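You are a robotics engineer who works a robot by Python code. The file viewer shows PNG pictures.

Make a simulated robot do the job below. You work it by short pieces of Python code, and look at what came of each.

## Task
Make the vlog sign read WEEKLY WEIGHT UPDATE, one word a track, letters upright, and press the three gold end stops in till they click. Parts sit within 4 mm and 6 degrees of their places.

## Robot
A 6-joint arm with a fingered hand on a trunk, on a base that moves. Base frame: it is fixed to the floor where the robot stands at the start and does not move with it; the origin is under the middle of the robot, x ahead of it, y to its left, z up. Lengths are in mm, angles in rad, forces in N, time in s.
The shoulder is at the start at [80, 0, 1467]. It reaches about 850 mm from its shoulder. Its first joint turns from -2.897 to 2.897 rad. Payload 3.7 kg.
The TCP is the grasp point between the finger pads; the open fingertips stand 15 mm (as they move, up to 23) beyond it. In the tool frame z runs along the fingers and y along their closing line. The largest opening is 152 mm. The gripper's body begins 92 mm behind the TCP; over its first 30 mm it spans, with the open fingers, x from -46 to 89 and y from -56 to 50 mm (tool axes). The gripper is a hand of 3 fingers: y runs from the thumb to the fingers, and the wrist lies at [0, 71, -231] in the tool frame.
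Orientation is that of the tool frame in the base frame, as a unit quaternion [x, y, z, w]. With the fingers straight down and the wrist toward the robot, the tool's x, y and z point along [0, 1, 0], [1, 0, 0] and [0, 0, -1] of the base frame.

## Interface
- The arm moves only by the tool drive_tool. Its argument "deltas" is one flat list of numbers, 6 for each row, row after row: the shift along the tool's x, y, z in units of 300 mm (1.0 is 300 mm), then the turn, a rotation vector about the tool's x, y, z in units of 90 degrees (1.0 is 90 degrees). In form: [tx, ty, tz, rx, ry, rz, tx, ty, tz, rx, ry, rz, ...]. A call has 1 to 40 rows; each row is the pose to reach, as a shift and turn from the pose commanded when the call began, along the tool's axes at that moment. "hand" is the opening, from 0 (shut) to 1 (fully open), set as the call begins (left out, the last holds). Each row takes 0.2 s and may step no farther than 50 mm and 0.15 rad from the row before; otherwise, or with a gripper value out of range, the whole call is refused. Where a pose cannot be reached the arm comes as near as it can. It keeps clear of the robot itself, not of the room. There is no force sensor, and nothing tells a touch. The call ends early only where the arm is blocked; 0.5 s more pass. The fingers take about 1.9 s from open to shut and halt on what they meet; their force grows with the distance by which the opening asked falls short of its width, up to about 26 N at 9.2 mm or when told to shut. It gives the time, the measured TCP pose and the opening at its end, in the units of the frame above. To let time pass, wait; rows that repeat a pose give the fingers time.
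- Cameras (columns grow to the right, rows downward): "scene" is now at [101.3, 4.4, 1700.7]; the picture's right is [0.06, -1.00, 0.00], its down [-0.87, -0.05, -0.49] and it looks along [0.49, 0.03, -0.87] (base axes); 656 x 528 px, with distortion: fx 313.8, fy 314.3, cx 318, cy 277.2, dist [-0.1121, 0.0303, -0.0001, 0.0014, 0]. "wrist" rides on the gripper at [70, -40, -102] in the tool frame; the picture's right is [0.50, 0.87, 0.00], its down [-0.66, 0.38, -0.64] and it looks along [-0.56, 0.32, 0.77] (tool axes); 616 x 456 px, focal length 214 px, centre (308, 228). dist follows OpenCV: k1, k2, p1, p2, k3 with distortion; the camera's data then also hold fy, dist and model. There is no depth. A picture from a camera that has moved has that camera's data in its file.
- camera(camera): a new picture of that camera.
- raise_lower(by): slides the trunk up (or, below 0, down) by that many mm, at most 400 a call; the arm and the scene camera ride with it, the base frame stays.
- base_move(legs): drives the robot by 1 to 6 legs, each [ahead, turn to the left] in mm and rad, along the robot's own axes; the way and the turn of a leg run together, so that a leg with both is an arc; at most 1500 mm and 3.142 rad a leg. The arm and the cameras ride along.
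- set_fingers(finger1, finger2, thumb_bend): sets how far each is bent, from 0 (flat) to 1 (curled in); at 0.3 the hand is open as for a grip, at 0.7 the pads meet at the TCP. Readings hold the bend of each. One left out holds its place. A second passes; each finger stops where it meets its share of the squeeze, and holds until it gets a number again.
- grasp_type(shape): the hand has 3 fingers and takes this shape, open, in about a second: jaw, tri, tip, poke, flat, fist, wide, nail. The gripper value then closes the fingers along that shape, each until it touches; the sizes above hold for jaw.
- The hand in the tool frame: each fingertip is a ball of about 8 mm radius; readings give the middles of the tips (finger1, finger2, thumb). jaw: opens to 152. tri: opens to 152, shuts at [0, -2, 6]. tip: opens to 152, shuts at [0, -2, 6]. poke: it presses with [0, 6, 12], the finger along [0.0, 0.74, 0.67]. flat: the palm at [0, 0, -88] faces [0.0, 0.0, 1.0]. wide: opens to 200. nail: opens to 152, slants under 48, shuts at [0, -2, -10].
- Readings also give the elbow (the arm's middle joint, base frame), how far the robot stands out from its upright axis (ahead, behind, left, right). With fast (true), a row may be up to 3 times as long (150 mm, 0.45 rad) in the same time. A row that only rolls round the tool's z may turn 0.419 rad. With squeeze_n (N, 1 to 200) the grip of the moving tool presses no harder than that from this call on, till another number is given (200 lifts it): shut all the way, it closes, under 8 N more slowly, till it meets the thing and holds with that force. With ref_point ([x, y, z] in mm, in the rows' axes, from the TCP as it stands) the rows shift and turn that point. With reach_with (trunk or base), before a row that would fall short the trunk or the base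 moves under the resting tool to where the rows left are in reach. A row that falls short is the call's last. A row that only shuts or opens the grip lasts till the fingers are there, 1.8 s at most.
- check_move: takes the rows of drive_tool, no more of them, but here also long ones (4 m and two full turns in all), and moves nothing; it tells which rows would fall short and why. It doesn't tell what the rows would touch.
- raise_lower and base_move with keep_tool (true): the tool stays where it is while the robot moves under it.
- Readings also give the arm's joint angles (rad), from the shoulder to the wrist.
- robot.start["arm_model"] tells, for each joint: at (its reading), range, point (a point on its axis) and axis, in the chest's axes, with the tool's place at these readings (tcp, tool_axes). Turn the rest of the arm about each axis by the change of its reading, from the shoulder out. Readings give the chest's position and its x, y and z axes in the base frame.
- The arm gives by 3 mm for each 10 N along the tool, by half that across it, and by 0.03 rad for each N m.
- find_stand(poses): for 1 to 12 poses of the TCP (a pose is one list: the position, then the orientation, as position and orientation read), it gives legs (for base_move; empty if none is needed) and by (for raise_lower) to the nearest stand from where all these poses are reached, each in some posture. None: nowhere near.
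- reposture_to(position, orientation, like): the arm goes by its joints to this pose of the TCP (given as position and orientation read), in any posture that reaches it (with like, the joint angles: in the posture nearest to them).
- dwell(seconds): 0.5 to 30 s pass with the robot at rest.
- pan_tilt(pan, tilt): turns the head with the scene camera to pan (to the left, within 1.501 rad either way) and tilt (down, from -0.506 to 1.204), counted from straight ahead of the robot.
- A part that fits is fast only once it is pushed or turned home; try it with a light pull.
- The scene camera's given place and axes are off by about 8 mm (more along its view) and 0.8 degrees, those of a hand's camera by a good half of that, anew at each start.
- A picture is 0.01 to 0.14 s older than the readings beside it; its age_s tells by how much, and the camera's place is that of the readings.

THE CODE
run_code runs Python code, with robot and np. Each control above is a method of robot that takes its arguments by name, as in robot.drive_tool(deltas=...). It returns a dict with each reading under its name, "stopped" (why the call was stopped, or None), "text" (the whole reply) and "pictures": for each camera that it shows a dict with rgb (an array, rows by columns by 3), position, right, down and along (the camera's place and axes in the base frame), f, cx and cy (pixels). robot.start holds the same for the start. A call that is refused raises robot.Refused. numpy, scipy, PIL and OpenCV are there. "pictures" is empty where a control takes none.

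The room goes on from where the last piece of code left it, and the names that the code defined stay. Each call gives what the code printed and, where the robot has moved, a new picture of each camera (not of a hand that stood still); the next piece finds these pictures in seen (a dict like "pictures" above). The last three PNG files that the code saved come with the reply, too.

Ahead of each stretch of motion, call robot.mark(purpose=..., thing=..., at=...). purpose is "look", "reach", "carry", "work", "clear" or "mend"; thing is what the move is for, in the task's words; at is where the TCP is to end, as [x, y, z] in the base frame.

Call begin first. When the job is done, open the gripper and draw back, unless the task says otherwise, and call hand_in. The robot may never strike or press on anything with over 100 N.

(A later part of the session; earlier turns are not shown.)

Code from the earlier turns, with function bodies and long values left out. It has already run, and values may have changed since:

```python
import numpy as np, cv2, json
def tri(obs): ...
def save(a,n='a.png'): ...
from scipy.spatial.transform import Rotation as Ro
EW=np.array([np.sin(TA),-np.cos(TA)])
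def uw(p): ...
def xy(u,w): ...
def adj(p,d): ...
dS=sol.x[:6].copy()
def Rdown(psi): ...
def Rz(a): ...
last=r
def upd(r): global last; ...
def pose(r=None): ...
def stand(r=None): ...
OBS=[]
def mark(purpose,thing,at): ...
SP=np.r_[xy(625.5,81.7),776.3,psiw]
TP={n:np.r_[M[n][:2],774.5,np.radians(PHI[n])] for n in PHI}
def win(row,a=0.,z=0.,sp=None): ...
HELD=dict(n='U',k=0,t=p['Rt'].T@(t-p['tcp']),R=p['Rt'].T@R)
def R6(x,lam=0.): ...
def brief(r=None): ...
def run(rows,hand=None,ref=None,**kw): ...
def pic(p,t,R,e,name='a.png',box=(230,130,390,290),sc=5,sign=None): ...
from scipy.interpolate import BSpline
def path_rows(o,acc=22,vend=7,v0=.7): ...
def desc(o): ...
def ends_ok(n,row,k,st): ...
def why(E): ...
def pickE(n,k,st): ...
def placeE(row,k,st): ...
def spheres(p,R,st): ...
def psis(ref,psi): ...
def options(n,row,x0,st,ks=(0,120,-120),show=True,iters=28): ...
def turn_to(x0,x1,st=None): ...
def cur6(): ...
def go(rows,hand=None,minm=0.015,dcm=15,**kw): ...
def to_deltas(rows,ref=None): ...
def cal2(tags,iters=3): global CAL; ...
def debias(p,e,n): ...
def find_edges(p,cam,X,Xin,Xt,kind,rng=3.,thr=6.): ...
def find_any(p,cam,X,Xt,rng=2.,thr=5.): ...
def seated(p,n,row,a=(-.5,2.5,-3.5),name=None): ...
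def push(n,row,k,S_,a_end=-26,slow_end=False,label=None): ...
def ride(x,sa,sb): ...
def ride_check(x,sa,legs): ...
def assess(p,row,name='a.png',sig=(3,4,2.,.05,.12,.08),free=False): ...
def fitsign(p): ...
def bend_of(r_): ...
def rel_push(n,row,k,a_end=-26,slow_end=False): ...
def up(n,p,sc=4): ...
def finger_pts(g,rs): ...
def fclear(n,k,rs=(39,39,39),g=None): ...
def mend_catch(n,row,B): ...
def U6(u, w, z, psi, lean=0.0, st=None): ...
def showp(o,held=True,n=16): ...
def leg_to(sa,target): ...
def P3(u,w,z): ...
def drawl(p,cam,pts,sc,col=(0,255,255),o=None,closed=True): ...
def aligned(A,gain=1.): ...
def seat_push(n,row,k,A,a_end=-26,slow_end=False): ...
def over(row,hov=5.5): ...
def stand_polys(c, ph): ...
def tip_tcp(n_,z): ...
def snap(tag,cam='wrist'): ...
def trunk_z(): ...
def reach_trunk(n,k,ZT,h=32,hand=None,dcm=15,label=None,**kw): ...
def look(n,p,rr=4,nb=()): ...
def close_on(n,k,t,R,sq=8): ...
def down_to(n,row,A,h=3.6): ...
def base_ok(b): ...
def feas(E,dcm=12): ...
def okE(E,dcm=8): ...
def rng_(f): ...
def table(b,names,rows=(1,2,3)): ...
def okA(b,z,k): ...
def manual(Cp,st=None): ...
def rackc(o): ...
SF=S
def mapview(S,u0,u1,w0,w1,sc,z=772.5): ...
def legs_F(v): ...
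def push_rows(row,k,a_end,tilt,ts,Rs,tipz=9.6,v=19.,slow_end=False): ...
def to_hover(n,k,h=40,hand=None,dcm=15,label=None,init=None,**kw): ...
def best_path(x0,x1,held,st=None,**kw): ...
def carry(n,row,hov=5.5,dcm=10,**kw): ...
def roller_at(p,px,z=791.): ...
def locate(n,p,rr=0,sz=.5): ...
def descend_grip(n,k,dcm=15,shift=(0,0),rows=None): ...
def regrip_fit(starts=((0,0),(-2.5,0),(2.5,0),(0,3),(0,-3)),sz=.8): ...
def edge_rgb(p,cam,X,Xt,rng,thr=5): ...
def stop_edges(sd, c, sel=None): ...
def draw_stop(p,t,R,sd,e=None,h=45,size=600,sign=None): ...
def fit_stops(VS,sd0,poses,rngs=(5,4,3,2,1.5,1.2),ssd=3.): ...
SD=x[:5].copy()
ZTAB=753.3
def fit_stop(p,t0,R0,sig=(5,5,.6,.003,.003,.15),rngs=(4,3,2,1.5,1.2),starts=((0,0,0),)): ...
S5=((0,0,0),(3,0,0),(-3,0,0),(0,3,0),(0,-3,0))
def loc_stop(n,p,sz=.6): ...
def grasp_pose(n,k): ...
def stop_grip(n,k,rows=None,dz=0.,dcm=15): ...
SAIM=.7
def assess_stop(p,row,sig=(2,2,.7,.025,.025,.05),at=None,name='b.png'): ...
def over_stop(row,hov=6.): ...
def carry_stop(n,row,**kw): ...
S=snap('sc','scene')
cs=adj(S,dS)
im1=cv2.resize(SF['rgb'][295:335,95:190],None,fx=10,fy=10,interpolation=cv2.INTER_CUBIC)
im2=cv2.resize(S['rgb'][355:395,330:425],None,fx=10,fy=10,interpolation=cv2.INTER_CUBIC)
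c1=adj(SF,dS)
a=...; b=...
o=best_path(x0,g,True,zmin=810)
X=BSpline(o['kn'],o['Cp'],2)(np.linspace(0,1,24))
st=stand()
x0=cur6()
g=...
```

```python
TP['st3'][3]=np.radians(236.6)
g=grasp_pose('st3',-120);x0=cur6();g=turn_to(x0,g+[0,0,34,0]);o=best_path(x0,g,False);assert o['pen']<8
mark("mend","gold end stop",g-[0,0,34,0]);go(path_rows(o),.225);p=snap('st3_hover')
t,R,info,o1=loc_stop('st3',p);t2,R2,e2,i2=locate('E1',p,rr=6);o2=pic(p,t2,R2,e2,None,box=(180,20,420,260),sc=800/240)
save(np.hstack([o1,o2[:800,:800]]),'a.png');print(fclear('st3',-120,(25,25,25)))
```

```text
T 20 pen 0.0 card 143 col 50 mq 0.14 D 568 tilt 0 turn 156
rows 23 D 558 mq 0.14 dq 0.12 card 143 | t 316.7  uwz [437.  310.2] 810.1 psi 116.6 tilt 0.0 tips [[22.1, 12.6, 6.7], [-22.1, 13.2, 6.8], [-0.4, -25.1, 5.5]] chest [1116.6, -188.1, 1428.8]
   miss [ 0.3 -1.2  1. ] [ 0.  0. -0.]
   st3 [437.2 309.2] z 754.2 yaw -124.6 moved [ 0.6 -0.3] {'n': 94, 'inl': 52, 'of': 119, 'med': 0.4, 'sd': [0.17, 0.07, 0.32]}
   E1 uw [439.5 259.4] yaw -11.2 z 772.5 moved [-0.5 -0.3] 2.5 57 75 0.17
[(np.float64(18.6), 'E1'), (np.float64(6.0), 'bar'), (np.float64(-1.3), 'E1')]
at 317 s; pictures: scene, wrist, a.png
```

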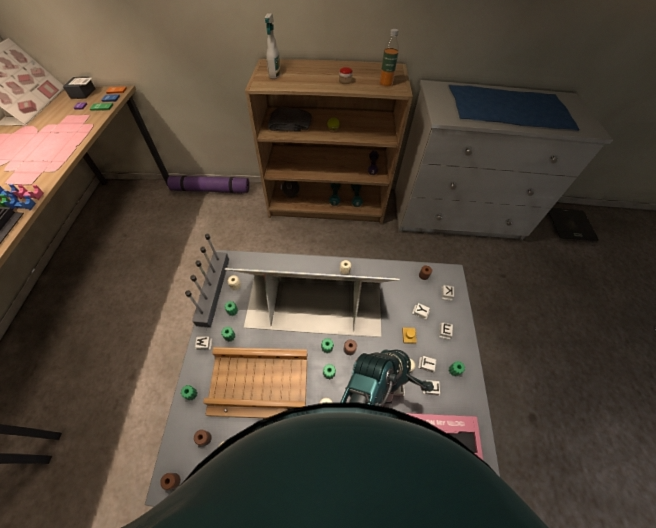

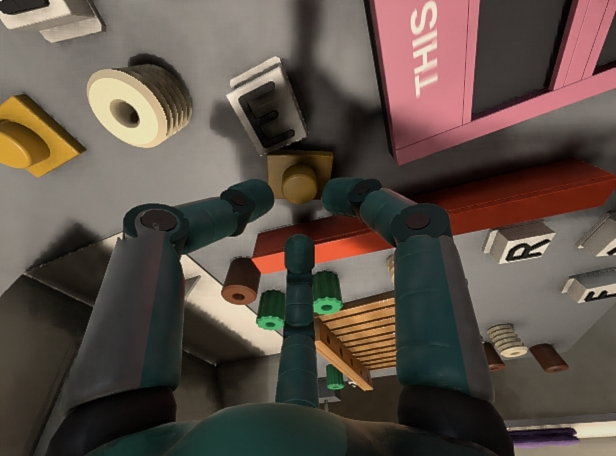

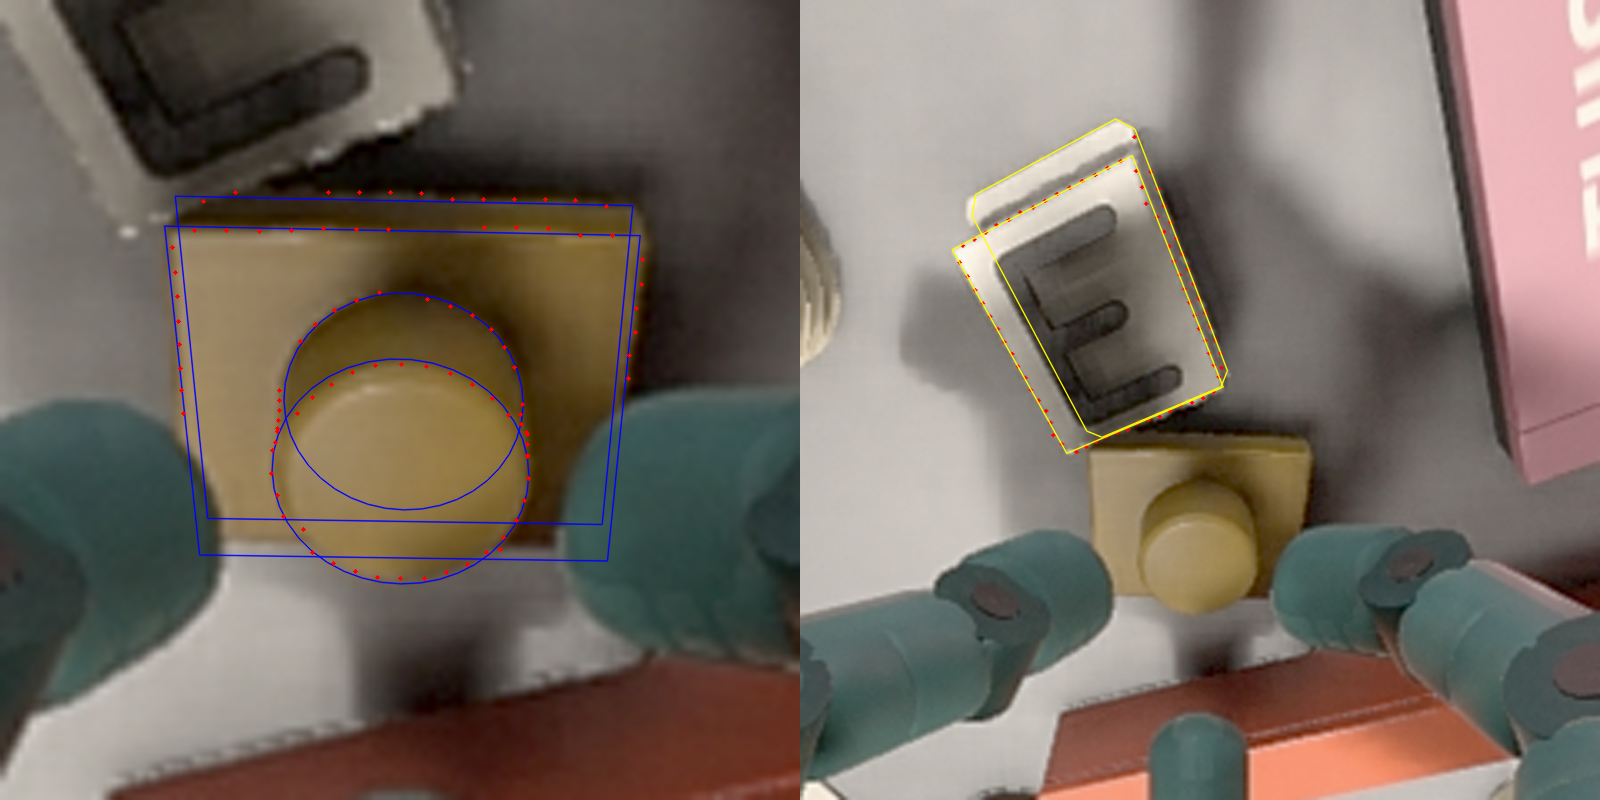

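```python
t0=TP['st3'][:3]+[0,0,1.5];R0=Rz(TP['st3'][3]);best=None
for rv in ((0,.07,0),(-.04,.05,0),(.04,.05,0),(0,0,0)):
    r_=fit_stop(p,t0,R0@Ro.from_rotvec(rv).as_matrix(),sig=(4,4,1.,.1,.1,.1),starts=S5[:3])
    print(np.round(uw(r_[0]),1),round(r_[0][2],1),np.round(np.degrees(Ro.from_matrix(R0.T@r_[1]).as_rotvec()),1),r_[2])
    if best is None or r_[2]['inl']>best[2]['inl']: best=r_
t,R,info,e=best;save(draw_stop(p,t,R,SD,e,size=900),'a.png')
print('corners z',[round((t+R@[a*19.5,b*23.8,0])[2],1) for a,b in ((1,1),(-1,1),(-1,-1),(1,-1))],'knob top',np.round(uw(t+R@[0,0,SD[4]]),1))
```

```text
[437.6 308.2] 754.5 [-0.4  3.2 -1.1] {'n': 99, 'inl': 70, 'of': 119, 'med': 0.24, 'sd': [0.2, 0.13, 0.3]}
[437.5 308.2] 754.6 [-0.5  3.  -0.9] {'n': 98, 'inl': 67, 'of': 119, 'med': 0.21, 'sd': [0.19, 0.13, 0.31]}
[437.5 308.3] 754.5 [-0.4  3.  -1.7] {'n': 94, 'inl': 72, 'of': 118, 'med': 0.21, 'sd': [0.19, 0.13, 0.3]}
[437.6 308.2] 754.5 [-0.5  3.2 -1. ] {'n': 99, 'inl': 70, 'of': 119, 'med': 0.25, 'sd': [0.18, 0.13, 0.31]}
corners z [np.float64(753.3), np.float64(755.3), np.float64(755.7), np.float64(753.7)] knob top [437.2 309.4]
at 317 s; pictures: a.png
```

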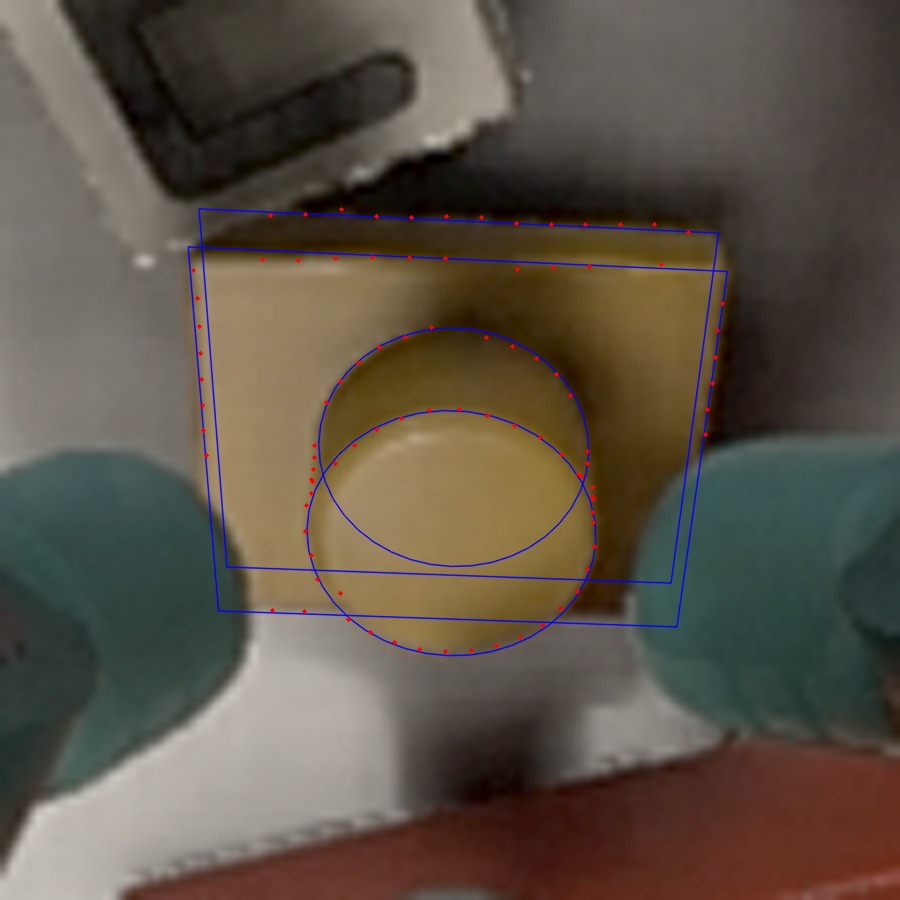

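```python
out=[]
for rv in ((0,.08,.02),(0,.08,.04),(0,.05,.03),(.02,.08,.03),(-.02,.08,.03)):
    r_=fit_stop(p,t0+R0@[-1,0,0],R0@Ro.from_rotvec(rv).as_matrix(),sig=(4,4,.7,.03,.03,.03),starts=((0,0,0),(-1.2,0,0)),rngs=(2.5,2,1.5,1.2));out.append(r_)
    print(np.round(uw(r_[0]),1),round(r_[0][2],1),np.round(np.degrees(Ro.from_matrix(R0.T@r_[1]).as_rotvec()),1),r_[2])
t,R,info,e=max(out,key=lambda o:o[2]['inl']);save(draw_stop(p,t,R,SD,e,size=900),'a.png')
print('corners z',[round((t+R@[a*19.5,b*23.8,0])[2],1) for a,b in ((1,1),(-1,1),(-1,-1),(1,-1))],'knob top',np.round(uw(t+R@[0,0,SD[4]]),1))
```

```text
[437.6 308.2] 754.6 [-0.3  3.3 -0.8] {'n': 99, 'inl': 71, 'of': 119, 'med': 0.25, 'sd': [0.19, 0.13, 0.29]}
[437.6 308.2] 754.6 [-0.2  3.3 -0.7] {'n': 99, 'inl': 71, 'of': 119, 'med': 0.26, 'sd': [0.19, 0.13, 0.29]}
[437.6 308.2] 754.6 [-0.3  3.1 -0.7] {'n': 99, 'inl': 69, 'of': 119, 'med': 0.24, 'sd': [0.18, 0.13, 0.29]}
[437.7 308.2] 754.6 [-0.1  3.3 -0.7] {'n': 99, 'inl': 70, 'of': 119, 'med': 0.26, 'sd': [0.19, 0.13, 0.29]}
[437.6 308.2] 754.5 [-0.5  3.3 -0.9] {'n': 100, 'inl': 72, 'of': 119, 'med': 0.26, 'sd': [0.19, 0.12, 0.29]}
corners z [np.float64(753.2), np.float64(755.4), np.float64(755.9), np.float64(753.6)] knob top [437.2 309.4]
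at 317 s; pictures: a.png
```

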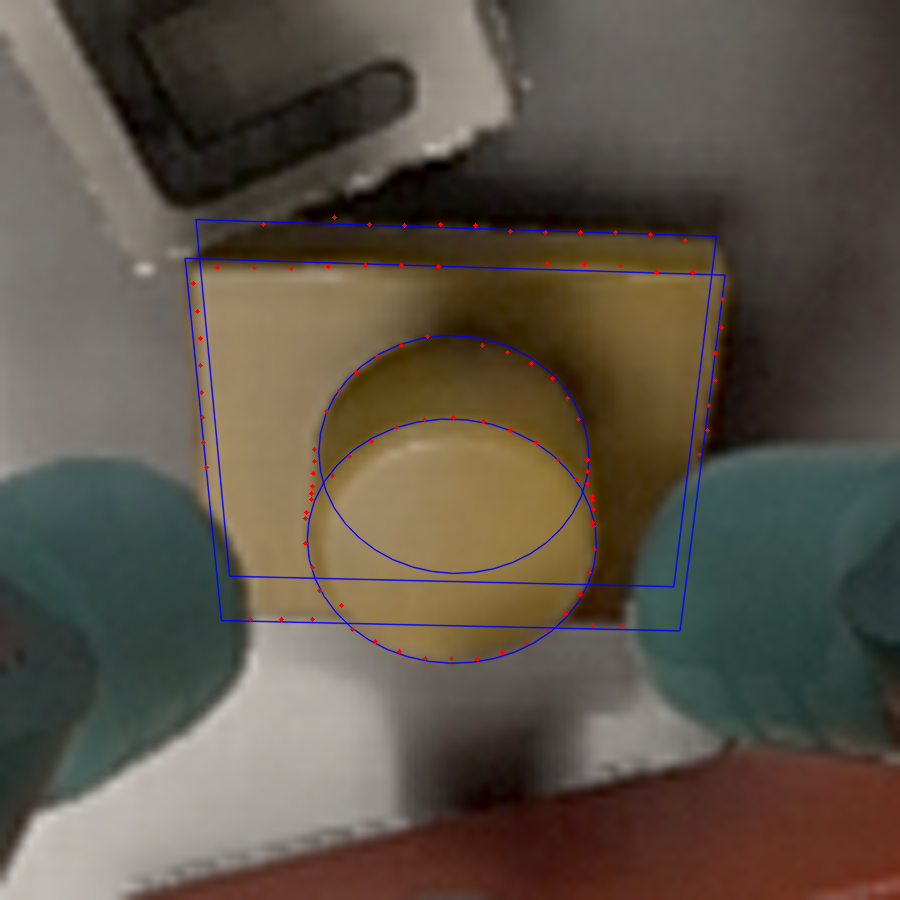

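```python
GZ=22.2
def rows_to(p1,R1,zs=(.25,.62,.9,1),fs=None):
    p0,R0=pose();rv=Ro.from_matrix(R0.T@R1).as_rotvec();fs=fs or [min(1,(i+1)/max(1,len(zs)-2)) for i in range(len(zs))]
    return np.array([np.r_[p0[:2]+(p1[:2]-p0[:2])*f,p0[2]+(p1[2]-p0[2])*s_,Ro.from_matrix(R0@Ro.from_rotvec(rv*f).as_matrix()).as_rotvec()] for s_,f in zip(zs,fs)])
Rg=R@Rdown(np.radians(-120+4));pg=t+R@[0,0,GZ+.4]
go(rows_to(pg,Rg,(.2,.5,.78,.94,1)))
p=snap('st3_down');t,R,info,e=fit_stop(p,t,R,sig=(3,3,1.2,.02,.02,.03),starts=S5,rngs=(3,2,1.5,1.2));tt=p['Rt'].T@(t-p['tcp'])
print(np.round(tt-[0,0,GZ],2),np.round(np.degrees(Ro.from_matrix(Rg.T@p['Rt']).as_rotvec()),1),info);save(draw_stop(p,t,R,SD,e,size=900),'a.png')
```

```text
rows 5 D 480 mq 0.59 dq 0.05 card 130 | t 317.9  uwz [437.4 309.9] 778.4 psi 118.4 tilt 3.2 tips [[22.1, 12.6, 6.7], [-22.1, 13.4, 5.4], [-0.4, -25.1, 5.5]] chest [1116.6, -188.0, 1428.8]
   miss [ 0.1 -0.5  1.3] [-0.25 -0.05 -0.19]
[-1.11  0.13  0.23] [-0.3 -0.1  0.2] {'n': 84, 'inl': 61, 'of': 119, 'med': 0.26, 'sd': [0.21, 0.1, 0.26]}
at 318 s; pictures: scene, wrist, a.png
```

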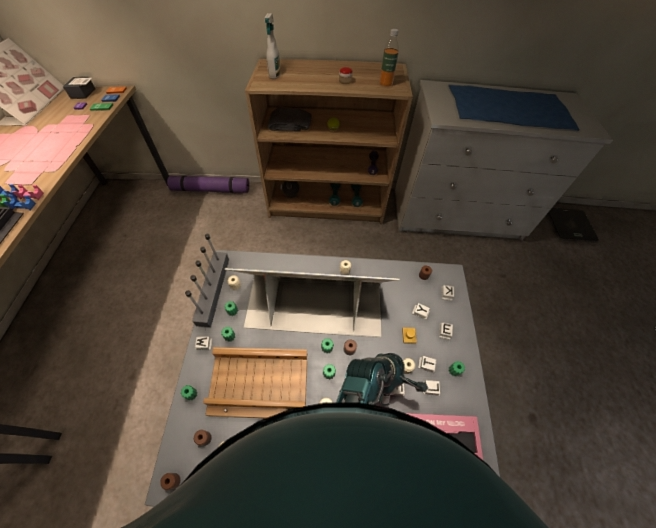

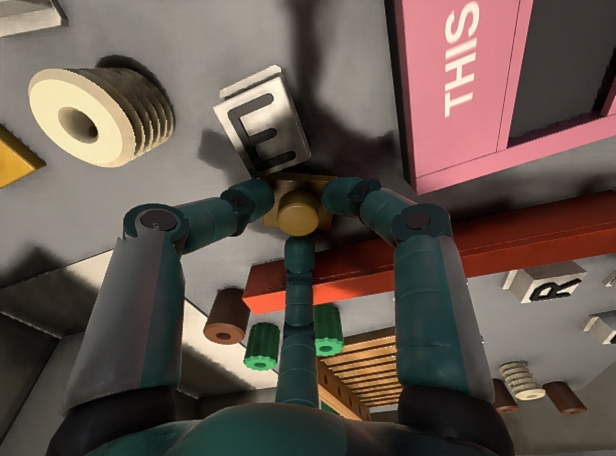

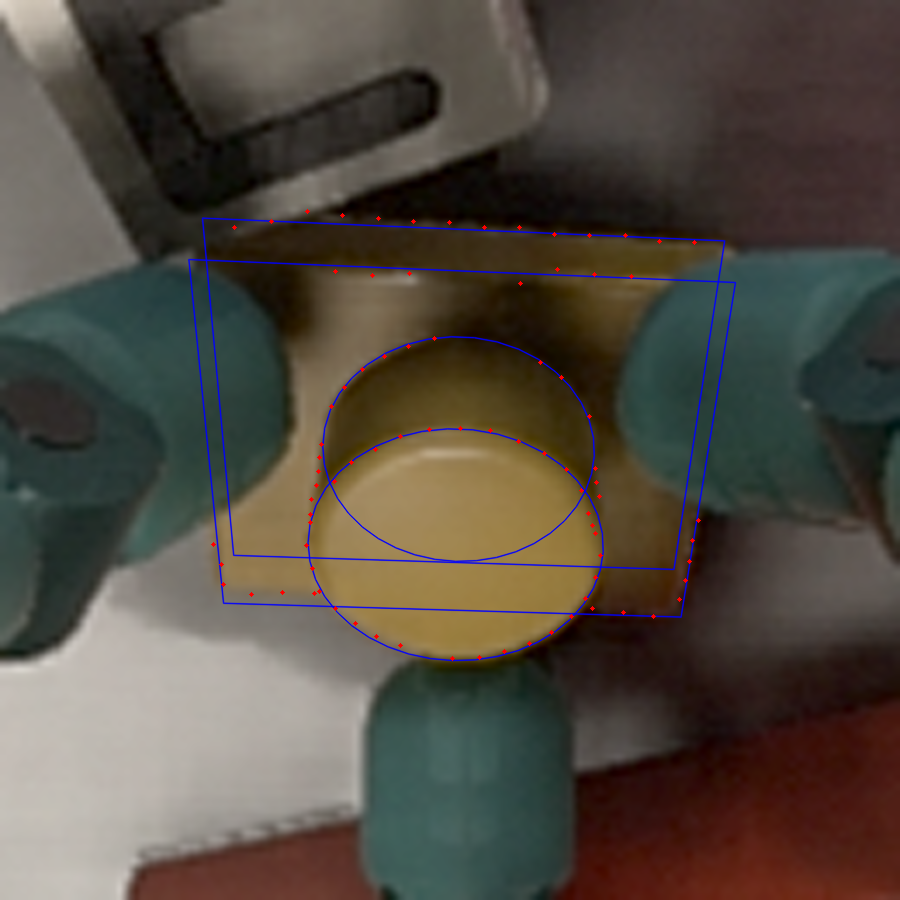

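```python
def stop_held(p,t,R,sig=(3,3,1,.03,.03,.08)):
    t2,R2,info,e=fit_stop(p,t,R,sig=sig,rngs=(3,2,1.5,1.2),starts=((0,0,0),(1.5,0,0),(-1.5,0,0),(0,1.5,0),(0,-1.5,0)))
    HELD.update(t=p['Rt'].T@(t2-p['tcp']),R=p['Rt'].T@R2,info=info);tips=np.array(last['fingertips']);kc=HELD['t']+HELD['R']@[0,0,GZ-6]
    print('held',np.round(HELD['t']-[0,0,GZ],2),'tilt',np.round(np.degrees(HELD['R'][:2,2]),1),info,'r',np.hypot(*(tips[:,:2]-kc[:2]).T).round(1),'z',tips[:,2])
    return draw_stop(p,t2,R2,SD,e,size=800)
HELD.update(n='st3',k=-120)
upd(robot.drive_tool(deltas=[0.]*6,hand=float((18.6-8)/76),squeeze_n=8));brief()
upd(robot.set_fingers(finger2=bend_of(18.4)));brief()
o1=stop_held(snap('st3_grip'),t,R)
mark("carry","gold end stop",over_stop(3)-[0,0,13.5,0])
p0,R0=pose();go(rows_to(p0+[0,0,14]+2*np.r_[EW,0],R0,(.3,.75,1),(.3,.75,1)))
p=snap('st3_lift');o2=stop_held(p,p['tcp']+p['Rt']@HELD['t'],p['Rt']@HELD['R']);save(np.hstack([o1,o2]),'a.png')
```

```text
t 318.6  uwz [437.7 310.2] 778.1 psi 118.4 tilt 3.2 tips [[16.6, 9.5, 5.9], [-17.3, 9.7, 5.9], [-0.3, -19.0, 6.7]] chest [1116.5, -188.1, 1428.7]
t 319.6  uwz [437.5 310.1] 778.1 psi 118.4 tilt 3.2 tips [[16.3, 9.3, 5.0], [-18.1, 10.0, 7.1], [-0.2, -17.9, 5.9]] chest [1116.4, -188.0, 1428.8]
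held [-0.87  0.9  -1.05] tilt [-2.2  0.4] {'n': 44, 'inl': 34, 'of': 117, 'med': 0.25, 'sd': [0.25, 0.14, 0.35]} r [19.6 18.9 19. ] z [5.  7.1 5.9]
rows 3 D 476 mq 0.65 dq 0.03 card 131 | t 320.5  uwz [437.6 311.2] 790.2 psi 118.4 tilt 3.2 tips [[16.3, 9.3, 5.0], [-18.1, 10.0, 7.1], [-0.2, -17.9, 5.9]] chest [1116.5, -188.0, 1428.8]
   miss [ 0.3  0.9 -1.9] [-0. -0. -0.]
held [ 0.1   0.59 -1.54] tilt [-5.9  1.9] {'n': 58, 'inl': 52, 'of': 117, 'med': 0.17, 'sd': [0.21, 0.12, 0.29]} r [19.7 18.8 19.1] z [5.  7.1 5.9]
at 321 s; pictures: scene, wrist, a.png
```

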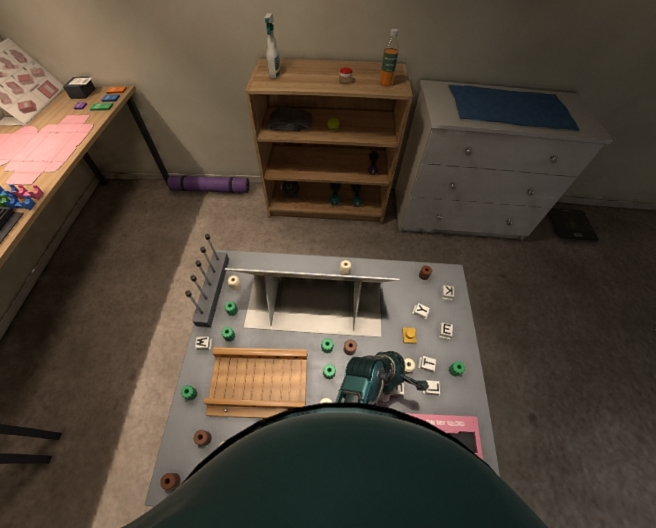

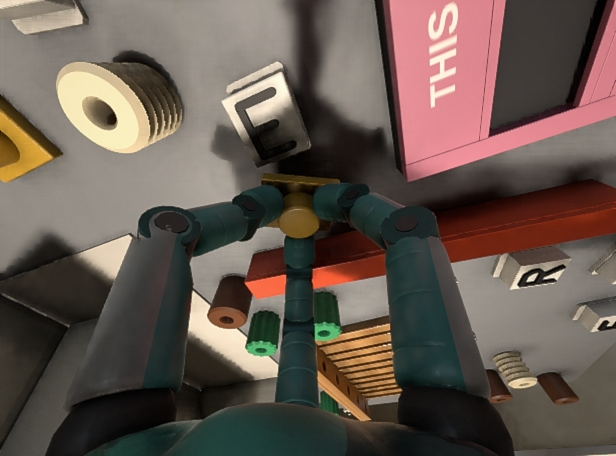

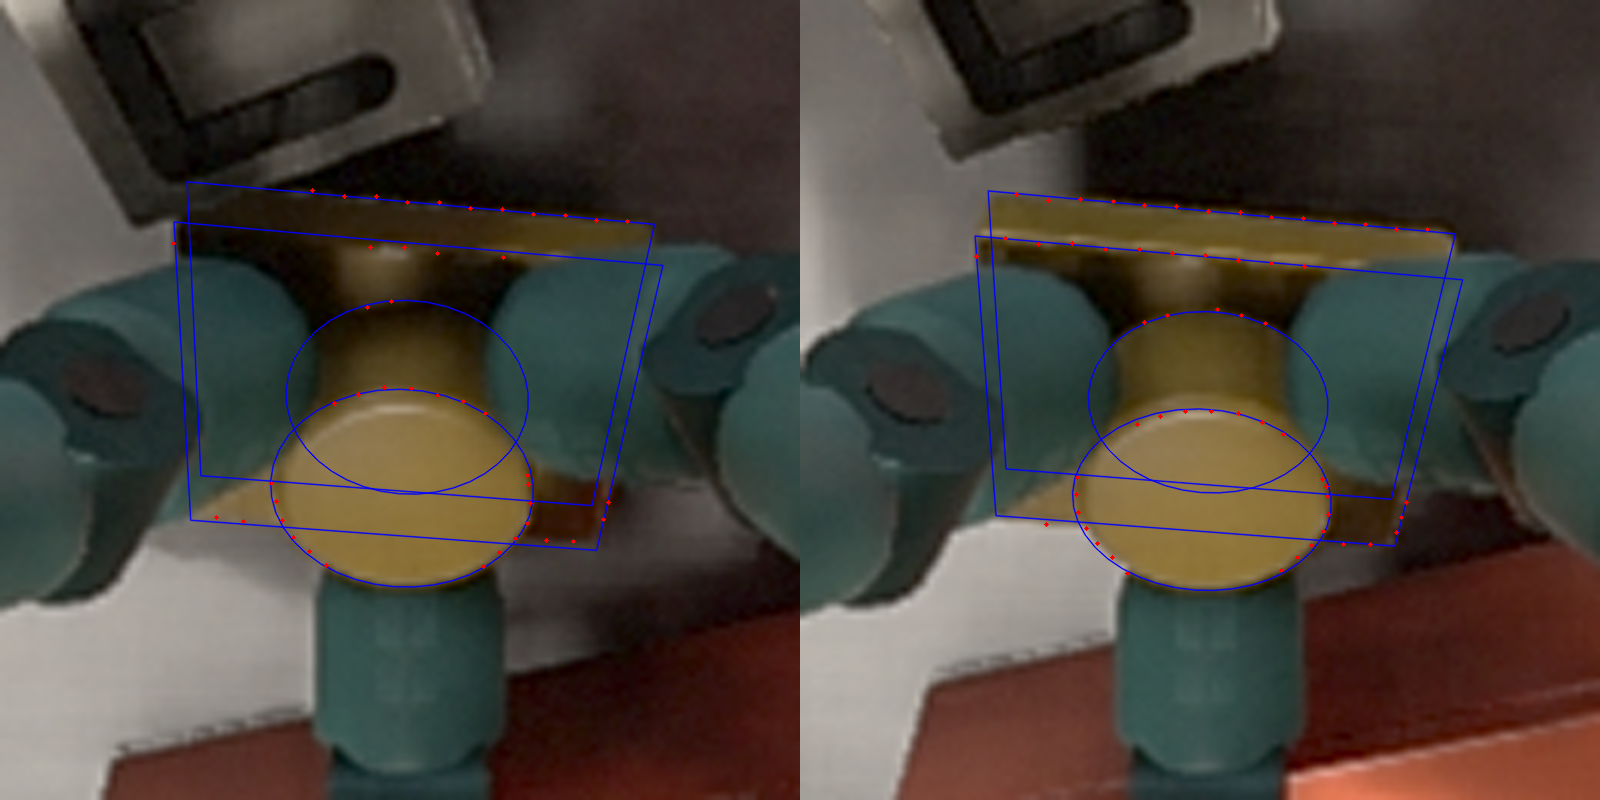

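```python
pa,pb=OBS[-2],OBS[-1]
cr=lambda q_:cv2.resize((255*(q_['rgb'][165:250,255:345]/255.)**.6).astype(np.uint8),None,fx=8,fy=8,interpolation=cv2.INTER_CUBIC)
o=np.hstack([cr(pa),cr(pb)])
for y in range(0,680,40): o[y,::6]=(0,0,255)
save(o,'a.png')
HELD['t']=np.array([-.9,.6,GZ-.5]);HELD['R']=pa['Rt'].T@R@Rz(np.radians(-2.5))
stop_held(pa,pa['tcp']+pa['Rt']@HELD['t'],pa['Rt']@HELD['R'],sig=(2,2,.5,.015,.015,.08))
x0=cur6();g=turn_to(x0,over_stop(3));o=best_path(x0,g,True,zmin=806);showp(o,n=8)
```

```text
held [-1.08  0.91 -0.99] tilt [-1.6  0.4] {'n': 45, 'inl': 31, 'of': 117, 'med': 0.24, 'sd': [0.22, 0.13, 0.3]} r [19.7 18.8 19. ] z [5.  7.1 5.9]
T 20 pen 0.0 card 132 col 44 mq 0.15 D 563 tilt 3 turn -154
[438. 311.] 790 psi 118 tilt 3 [ 0.29 -0.19  1.63 -0.53 -0.89 -2.36] D 468 dc 132 col 54 elz 1087 r 226
[451. 299.] 831 psi 110 tilt 1 [ 0.35 -0.22  1.82 -0.49 -1.06 -2.37] D 431 dc 156 col 45 elz 1088 r 223
[487. 265.] 835 psi 88 tilt 1 [ 0.48 -0.22  1.83 -0.6  -1.21 -2.12] D 428 dc 189 col 47 elz 1088 r 224
[536. 221.] 835 psi 58 tilt 1 [ 0.69 -0.16  1.78 -0.68 -1.4  -1.85] D 438 dc 204 col 66 elz 1086 r 242
[588. 172.] 835 psi 25 tilt 1 [ 0.94 -0.05  1.67 -0.71 -1.6  -1.61] D 460 dc 237 col 91 elz 1086 r 282
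[637. 127.] 834 psi -5 tilt 0 [ 1.16  0.11  1.48 -0.68 -1.77 -1.37] D 495 dc 299 col 99 elz 1094 r 335
[673.  94.] 830 psi -27 tilt 0 [ 1.32  0.26  1.26 -0.62 -1.85 -1.13] D 531 dc 332 col 99 elz 1109 r 383
[686.  82.] 802 psi -35 tilt 0 [ 1.37  0.36  1.01 -0.57 -1.77 -0.96] D 563 dc 357 col 99 elz 1121 r 400
at 321 s; pictures: a.png
```

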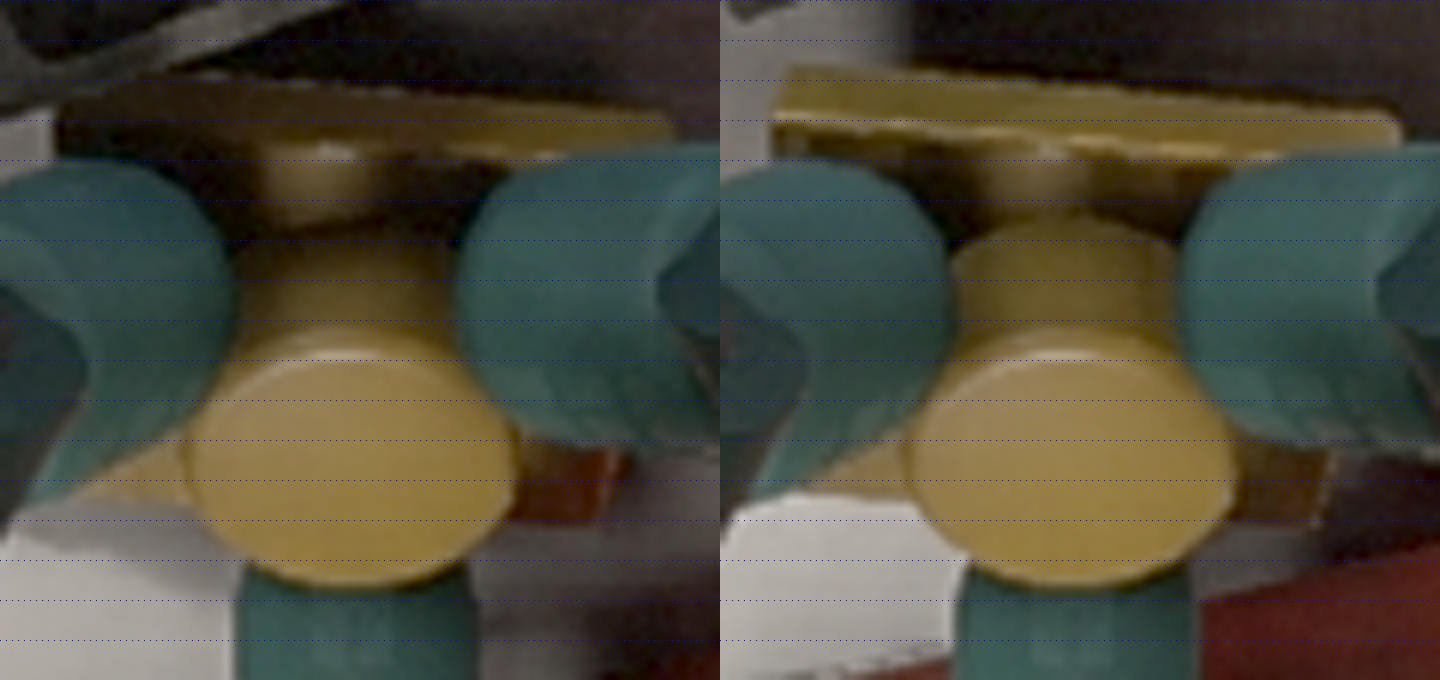

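```python
assert o['pen']<5
go(path_rows(o,vend=6),dcm=10);p=snap('st3_over');A=assess_stop(p,3,sig=(1.5,1.5,.6,.015,.015,.05));save(np.hstack([cr(pb),cr(p)]),'a.png')
```

```text
rows 23 D 563 mq 0.16 dq 0.14 card 139 | t 325.4  uwz [684.3  80.9] 802.8 psi -35.0 tilt 0.2 tips [[16.3, 9.3, 5.0], [-18.1, 10.0, 7.1], [-0.2, -17.9, 5.9]] chest [1116.5, -187.6, 1428.8]
   miss [-1.7  1.1  0.7] [-0.05 -0.15  0.16]
  sign [0.6 0.5 0.4] 94 0.09 | in tool [-1.15  0.56 -1.47] {'n': 47, 'inl': 37, 'of': 117, 'med': 0.2, 'sd': [0.19, 0.14, 0.3]}
  stop bottom rel window [0.91 0.95 6.86] rot [-1.1  1.2 -0.7] tcp z over sign 27.5
at 325 s; pictures: scene, wrist, b.png, a.png
```

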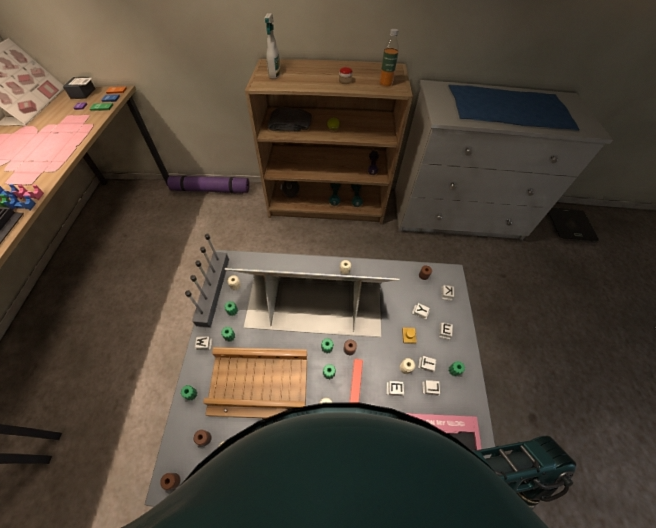

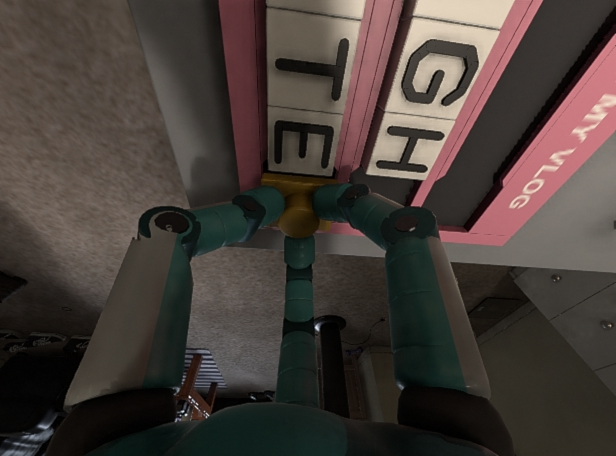

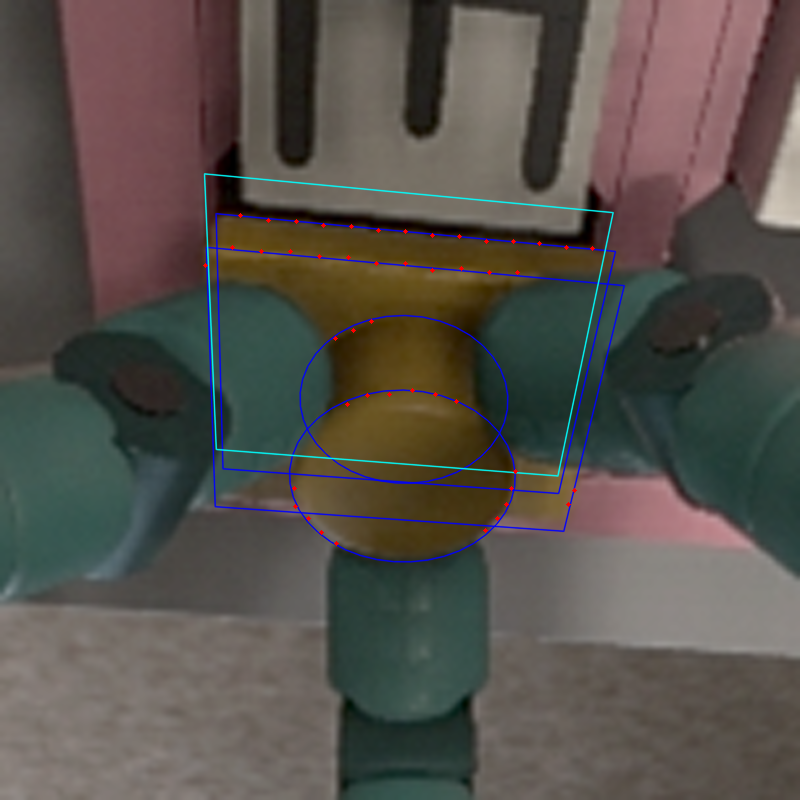

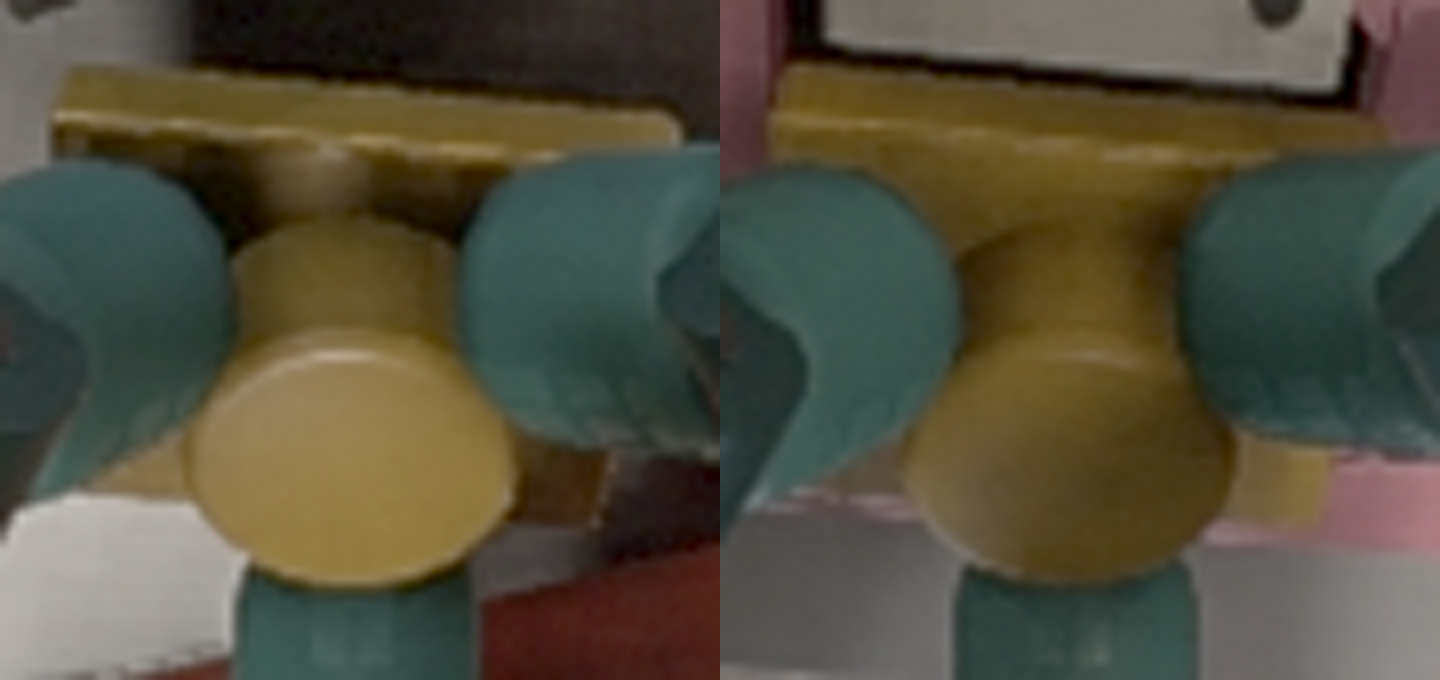

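```python
def stop_lower(n,row,A,ztcp=16.):
    p0,R0=pose();Rs=A['Rs'];d=Rs@np.array([np.clip(SAIM+.4-A['off'][0],-4,4)*.8,-A['off'][1]*.9,0]);dR=Rz(-np.radians(A['rv'][2])*(abs(A['rv'][2])>.6));rv=Ro.from_matrix(dR@R0).as_rotvec()
    z0=A['ts'][2];h=p0[2]-z0
    go(np.array([np.r_[(p0+d)[:2],z0+z,rv] for z in (max(25,h-2),24,21,ztcp+1.5,ztcp)]))
    HELD.update(t=A['tt'],R=A['Rt']);return assess_stop(snap(n+'_in'),row,sig=(1.5,1.5,1.2,.04,.04,.05))
B=stop_lower('st3',3,A);save(np.hstack([cr(p),cr(OBS[-1])]),'a.png')
```

```text
rows 5 D 571 mq 0.25 dq 0.02 card 357 | t 326.9  uwz [686.5  80. ] 791.7 psi -34.3 tilt 0.2 tips [[16.3, 9.3, 5.0], [-18.1, 10.0, 7.1], [-0.2, -17.9, 5.9]] chest [1116.5, -187.8, 1428.8]
   miss [1.4 0.4 0.4] [-0.    0.   -0.02]
  sign [ 0.9 -0.9  0.1] 86 0.07 | in tool [ 0.62 -0.73 -2.63] {'n': 36, 'inl': 31, 'of': 117, 'med': 0.23, 'sd': [0.3, 0.14, 0.35]}
  stop bottom rel window [-0.78 -0.28 -2.74] rot [-2.4  3.9  0.2] tcp z over sign 16.7
at 327 s; pictures: scene, wrist, b.png, a.png
```

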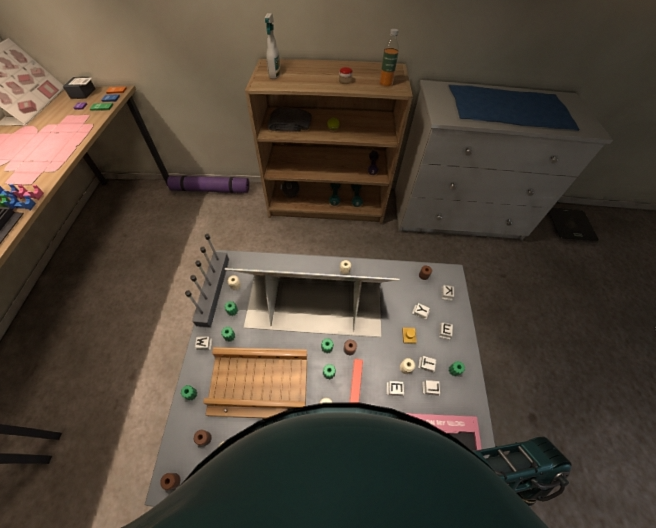

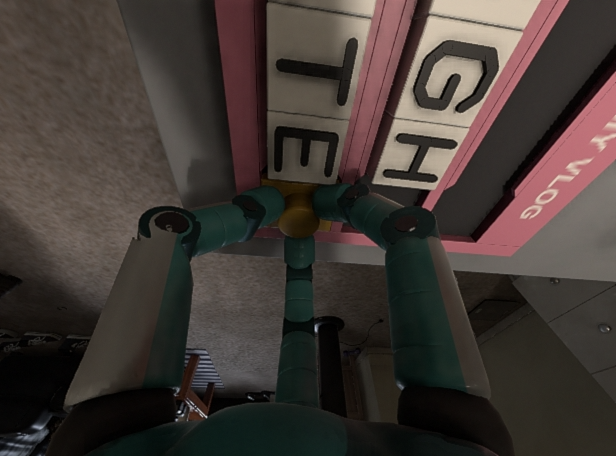

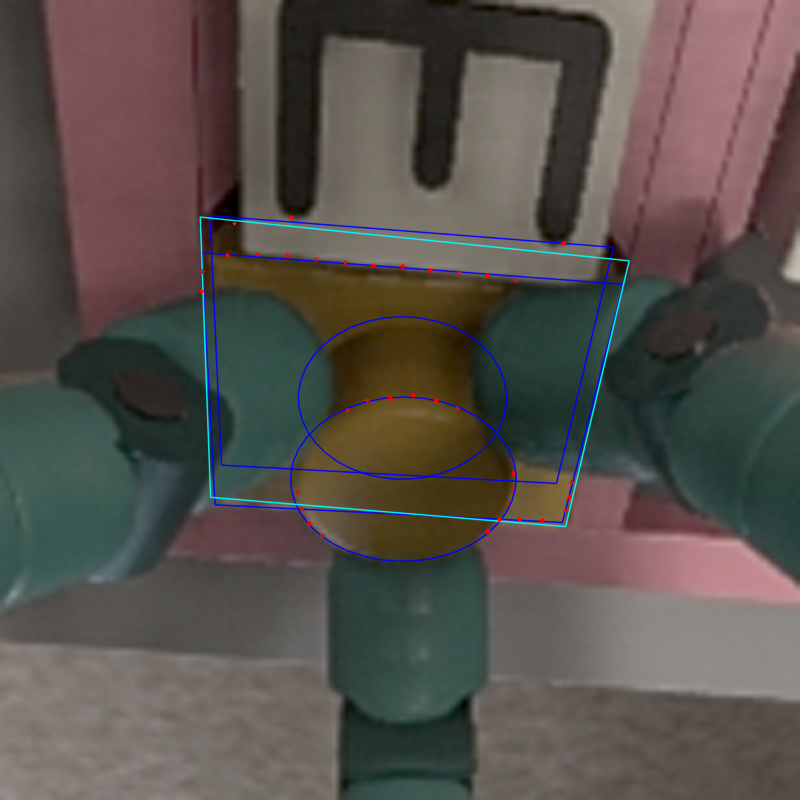

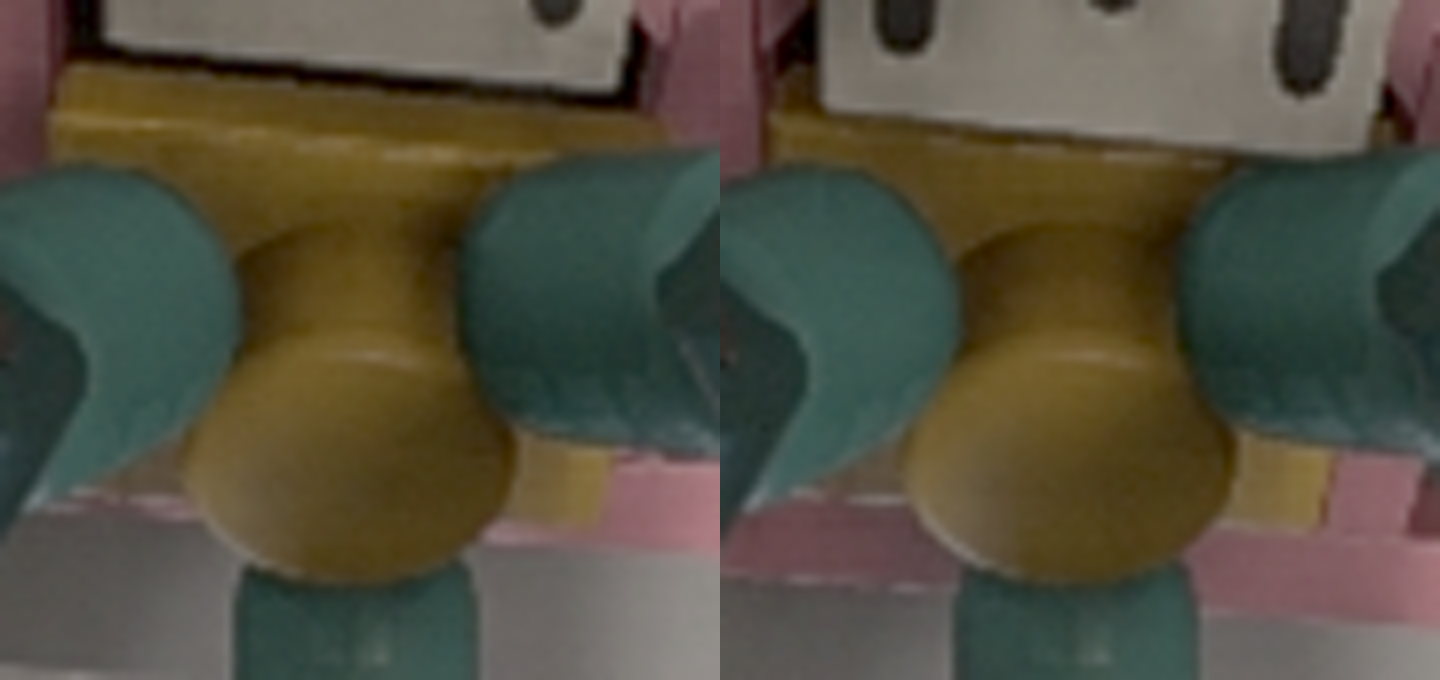

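```python
p0,R0=pose();rv=Ro.from_matrix(R0).as_rotvec();Z0=B['ts'][2];PIN=OBS[-1]
mark("work","gold end stop",p0-[0,0,3])
r=run(np.array([np.r_[p0-[0,0,d],rv] for d in (2.5,5,7.5,10,11,11)]));print(r['stopped'],'went down %.1f of 11'%(p0[2]-pose()[0][2]),last['bend'])
p=snap('st3_press');ts,Rs,i1=fitsign(p);print('tcp over sign %.1f'%(p['tcp'][2]-ts[2]),np.round(Rz(SP[3]).T@(ts-SP[:3]),1));save(np.hstack([cr(PIN),cr(p)]),'a.png')
```

```text
t 328.2  uwz [686.1  80.5] 787.8 psi -34.3 tilt 0.6 tips [[16.3, 9.3, 5.0], [-18.1, 10.4, 5.4], [-0.2, -17.9, 5.9]] chest [1117.1, -190.8, 1428.4]
None went down 3.9 of 11 [0.65, 0.64, 0.63]
tcp over sign 12.2 [ 0.2 -0.1  0.7]
at 328 s; pictures: scene, wrist, a.png
```

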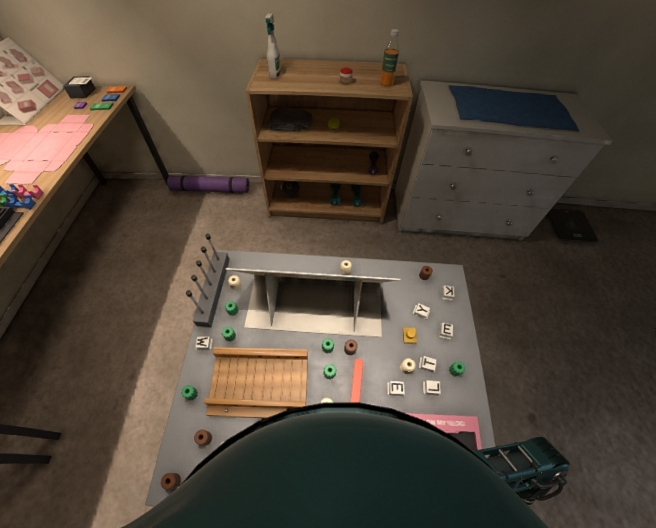

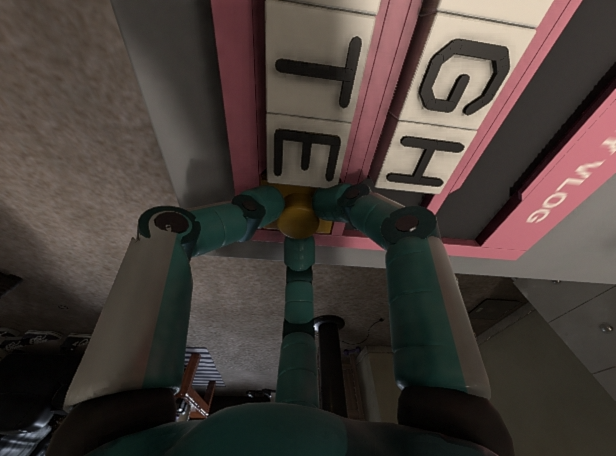

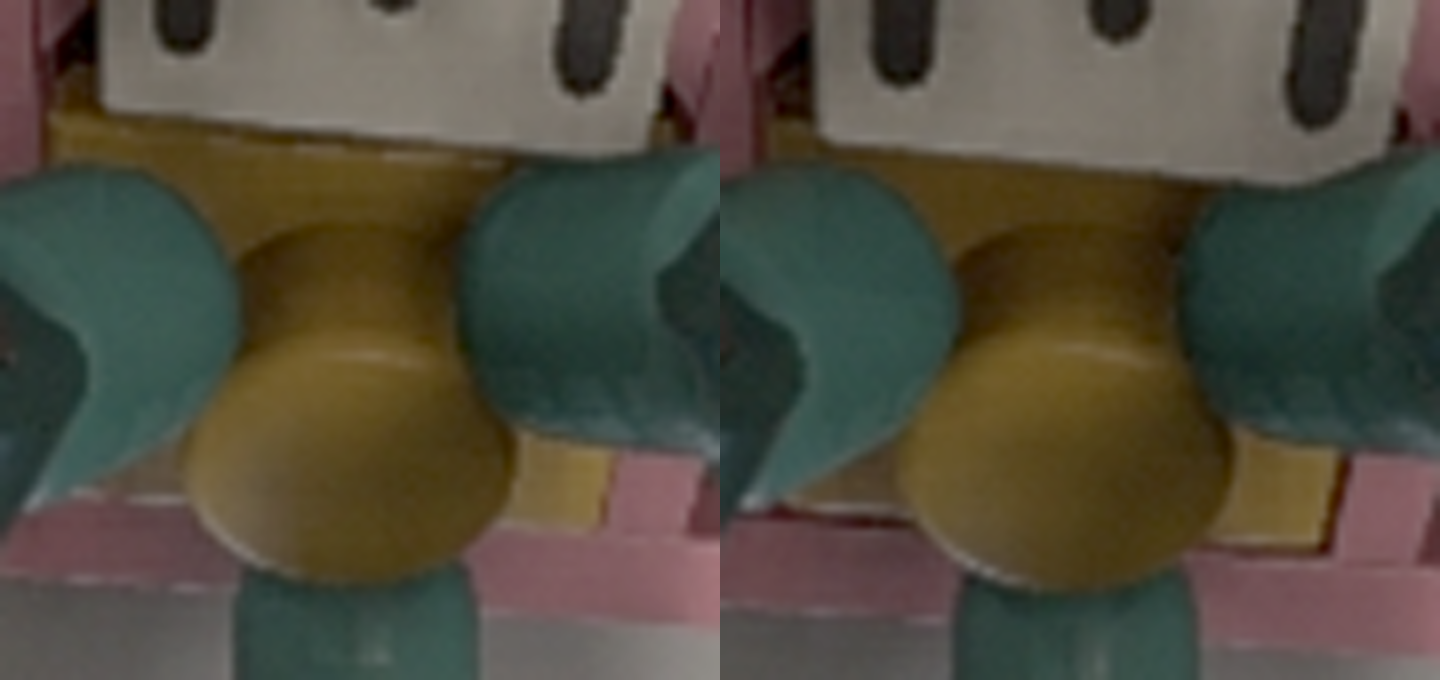

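```python
def lift_cmd(ds,hand=None,**kw):
    R=pose()[1];dl=[]
    for d in ds: dl+=[float(v) for v in R.T@np.array([0,0,d])/300]+[0.]*3
    if hand is not None: kw['hand']=float(hand)
    r=upd(robot.drive_tool(deltas=dl,**kw));brief();return r
PPR=OBS[-1];mark("work","gold end stop",pose()[0]+[0,0,5])
r=lift_cmd((4,8,10.5,12,12));print(r['stopped'])
p=snap('st3_pull');ts,Rs,i1=fitsign(p);print('tcp over sign %.1f'%(p['tcp'][2]-ts[2]),np.round(Rz(SP[3]).T@(ts-SP[:3]),1),np.round(np.degrees(Ro.from_matrix(Rz(SP[3]).T@Rs).as_rotvec()),2));save(np.hstack([cr(PIN),cr(PPR),cr(p)]),'a.png')
```

```text
t 329.3  uwz [685.9  80.7] 790.8 psi -34.3 tilt 0.2 tips [[16.3, 9.3, 5.0], [-18.9, 10.9, 6.8], [-0.2, -17.9, 5.9]] chest [1117.1, -187.7, 1429.9]
None
tcp over sign 15.2 [ 1.2 -0.2  0.7] [0.17 0.14 0.01]
at 329 s; pictures: scene, wrist
```

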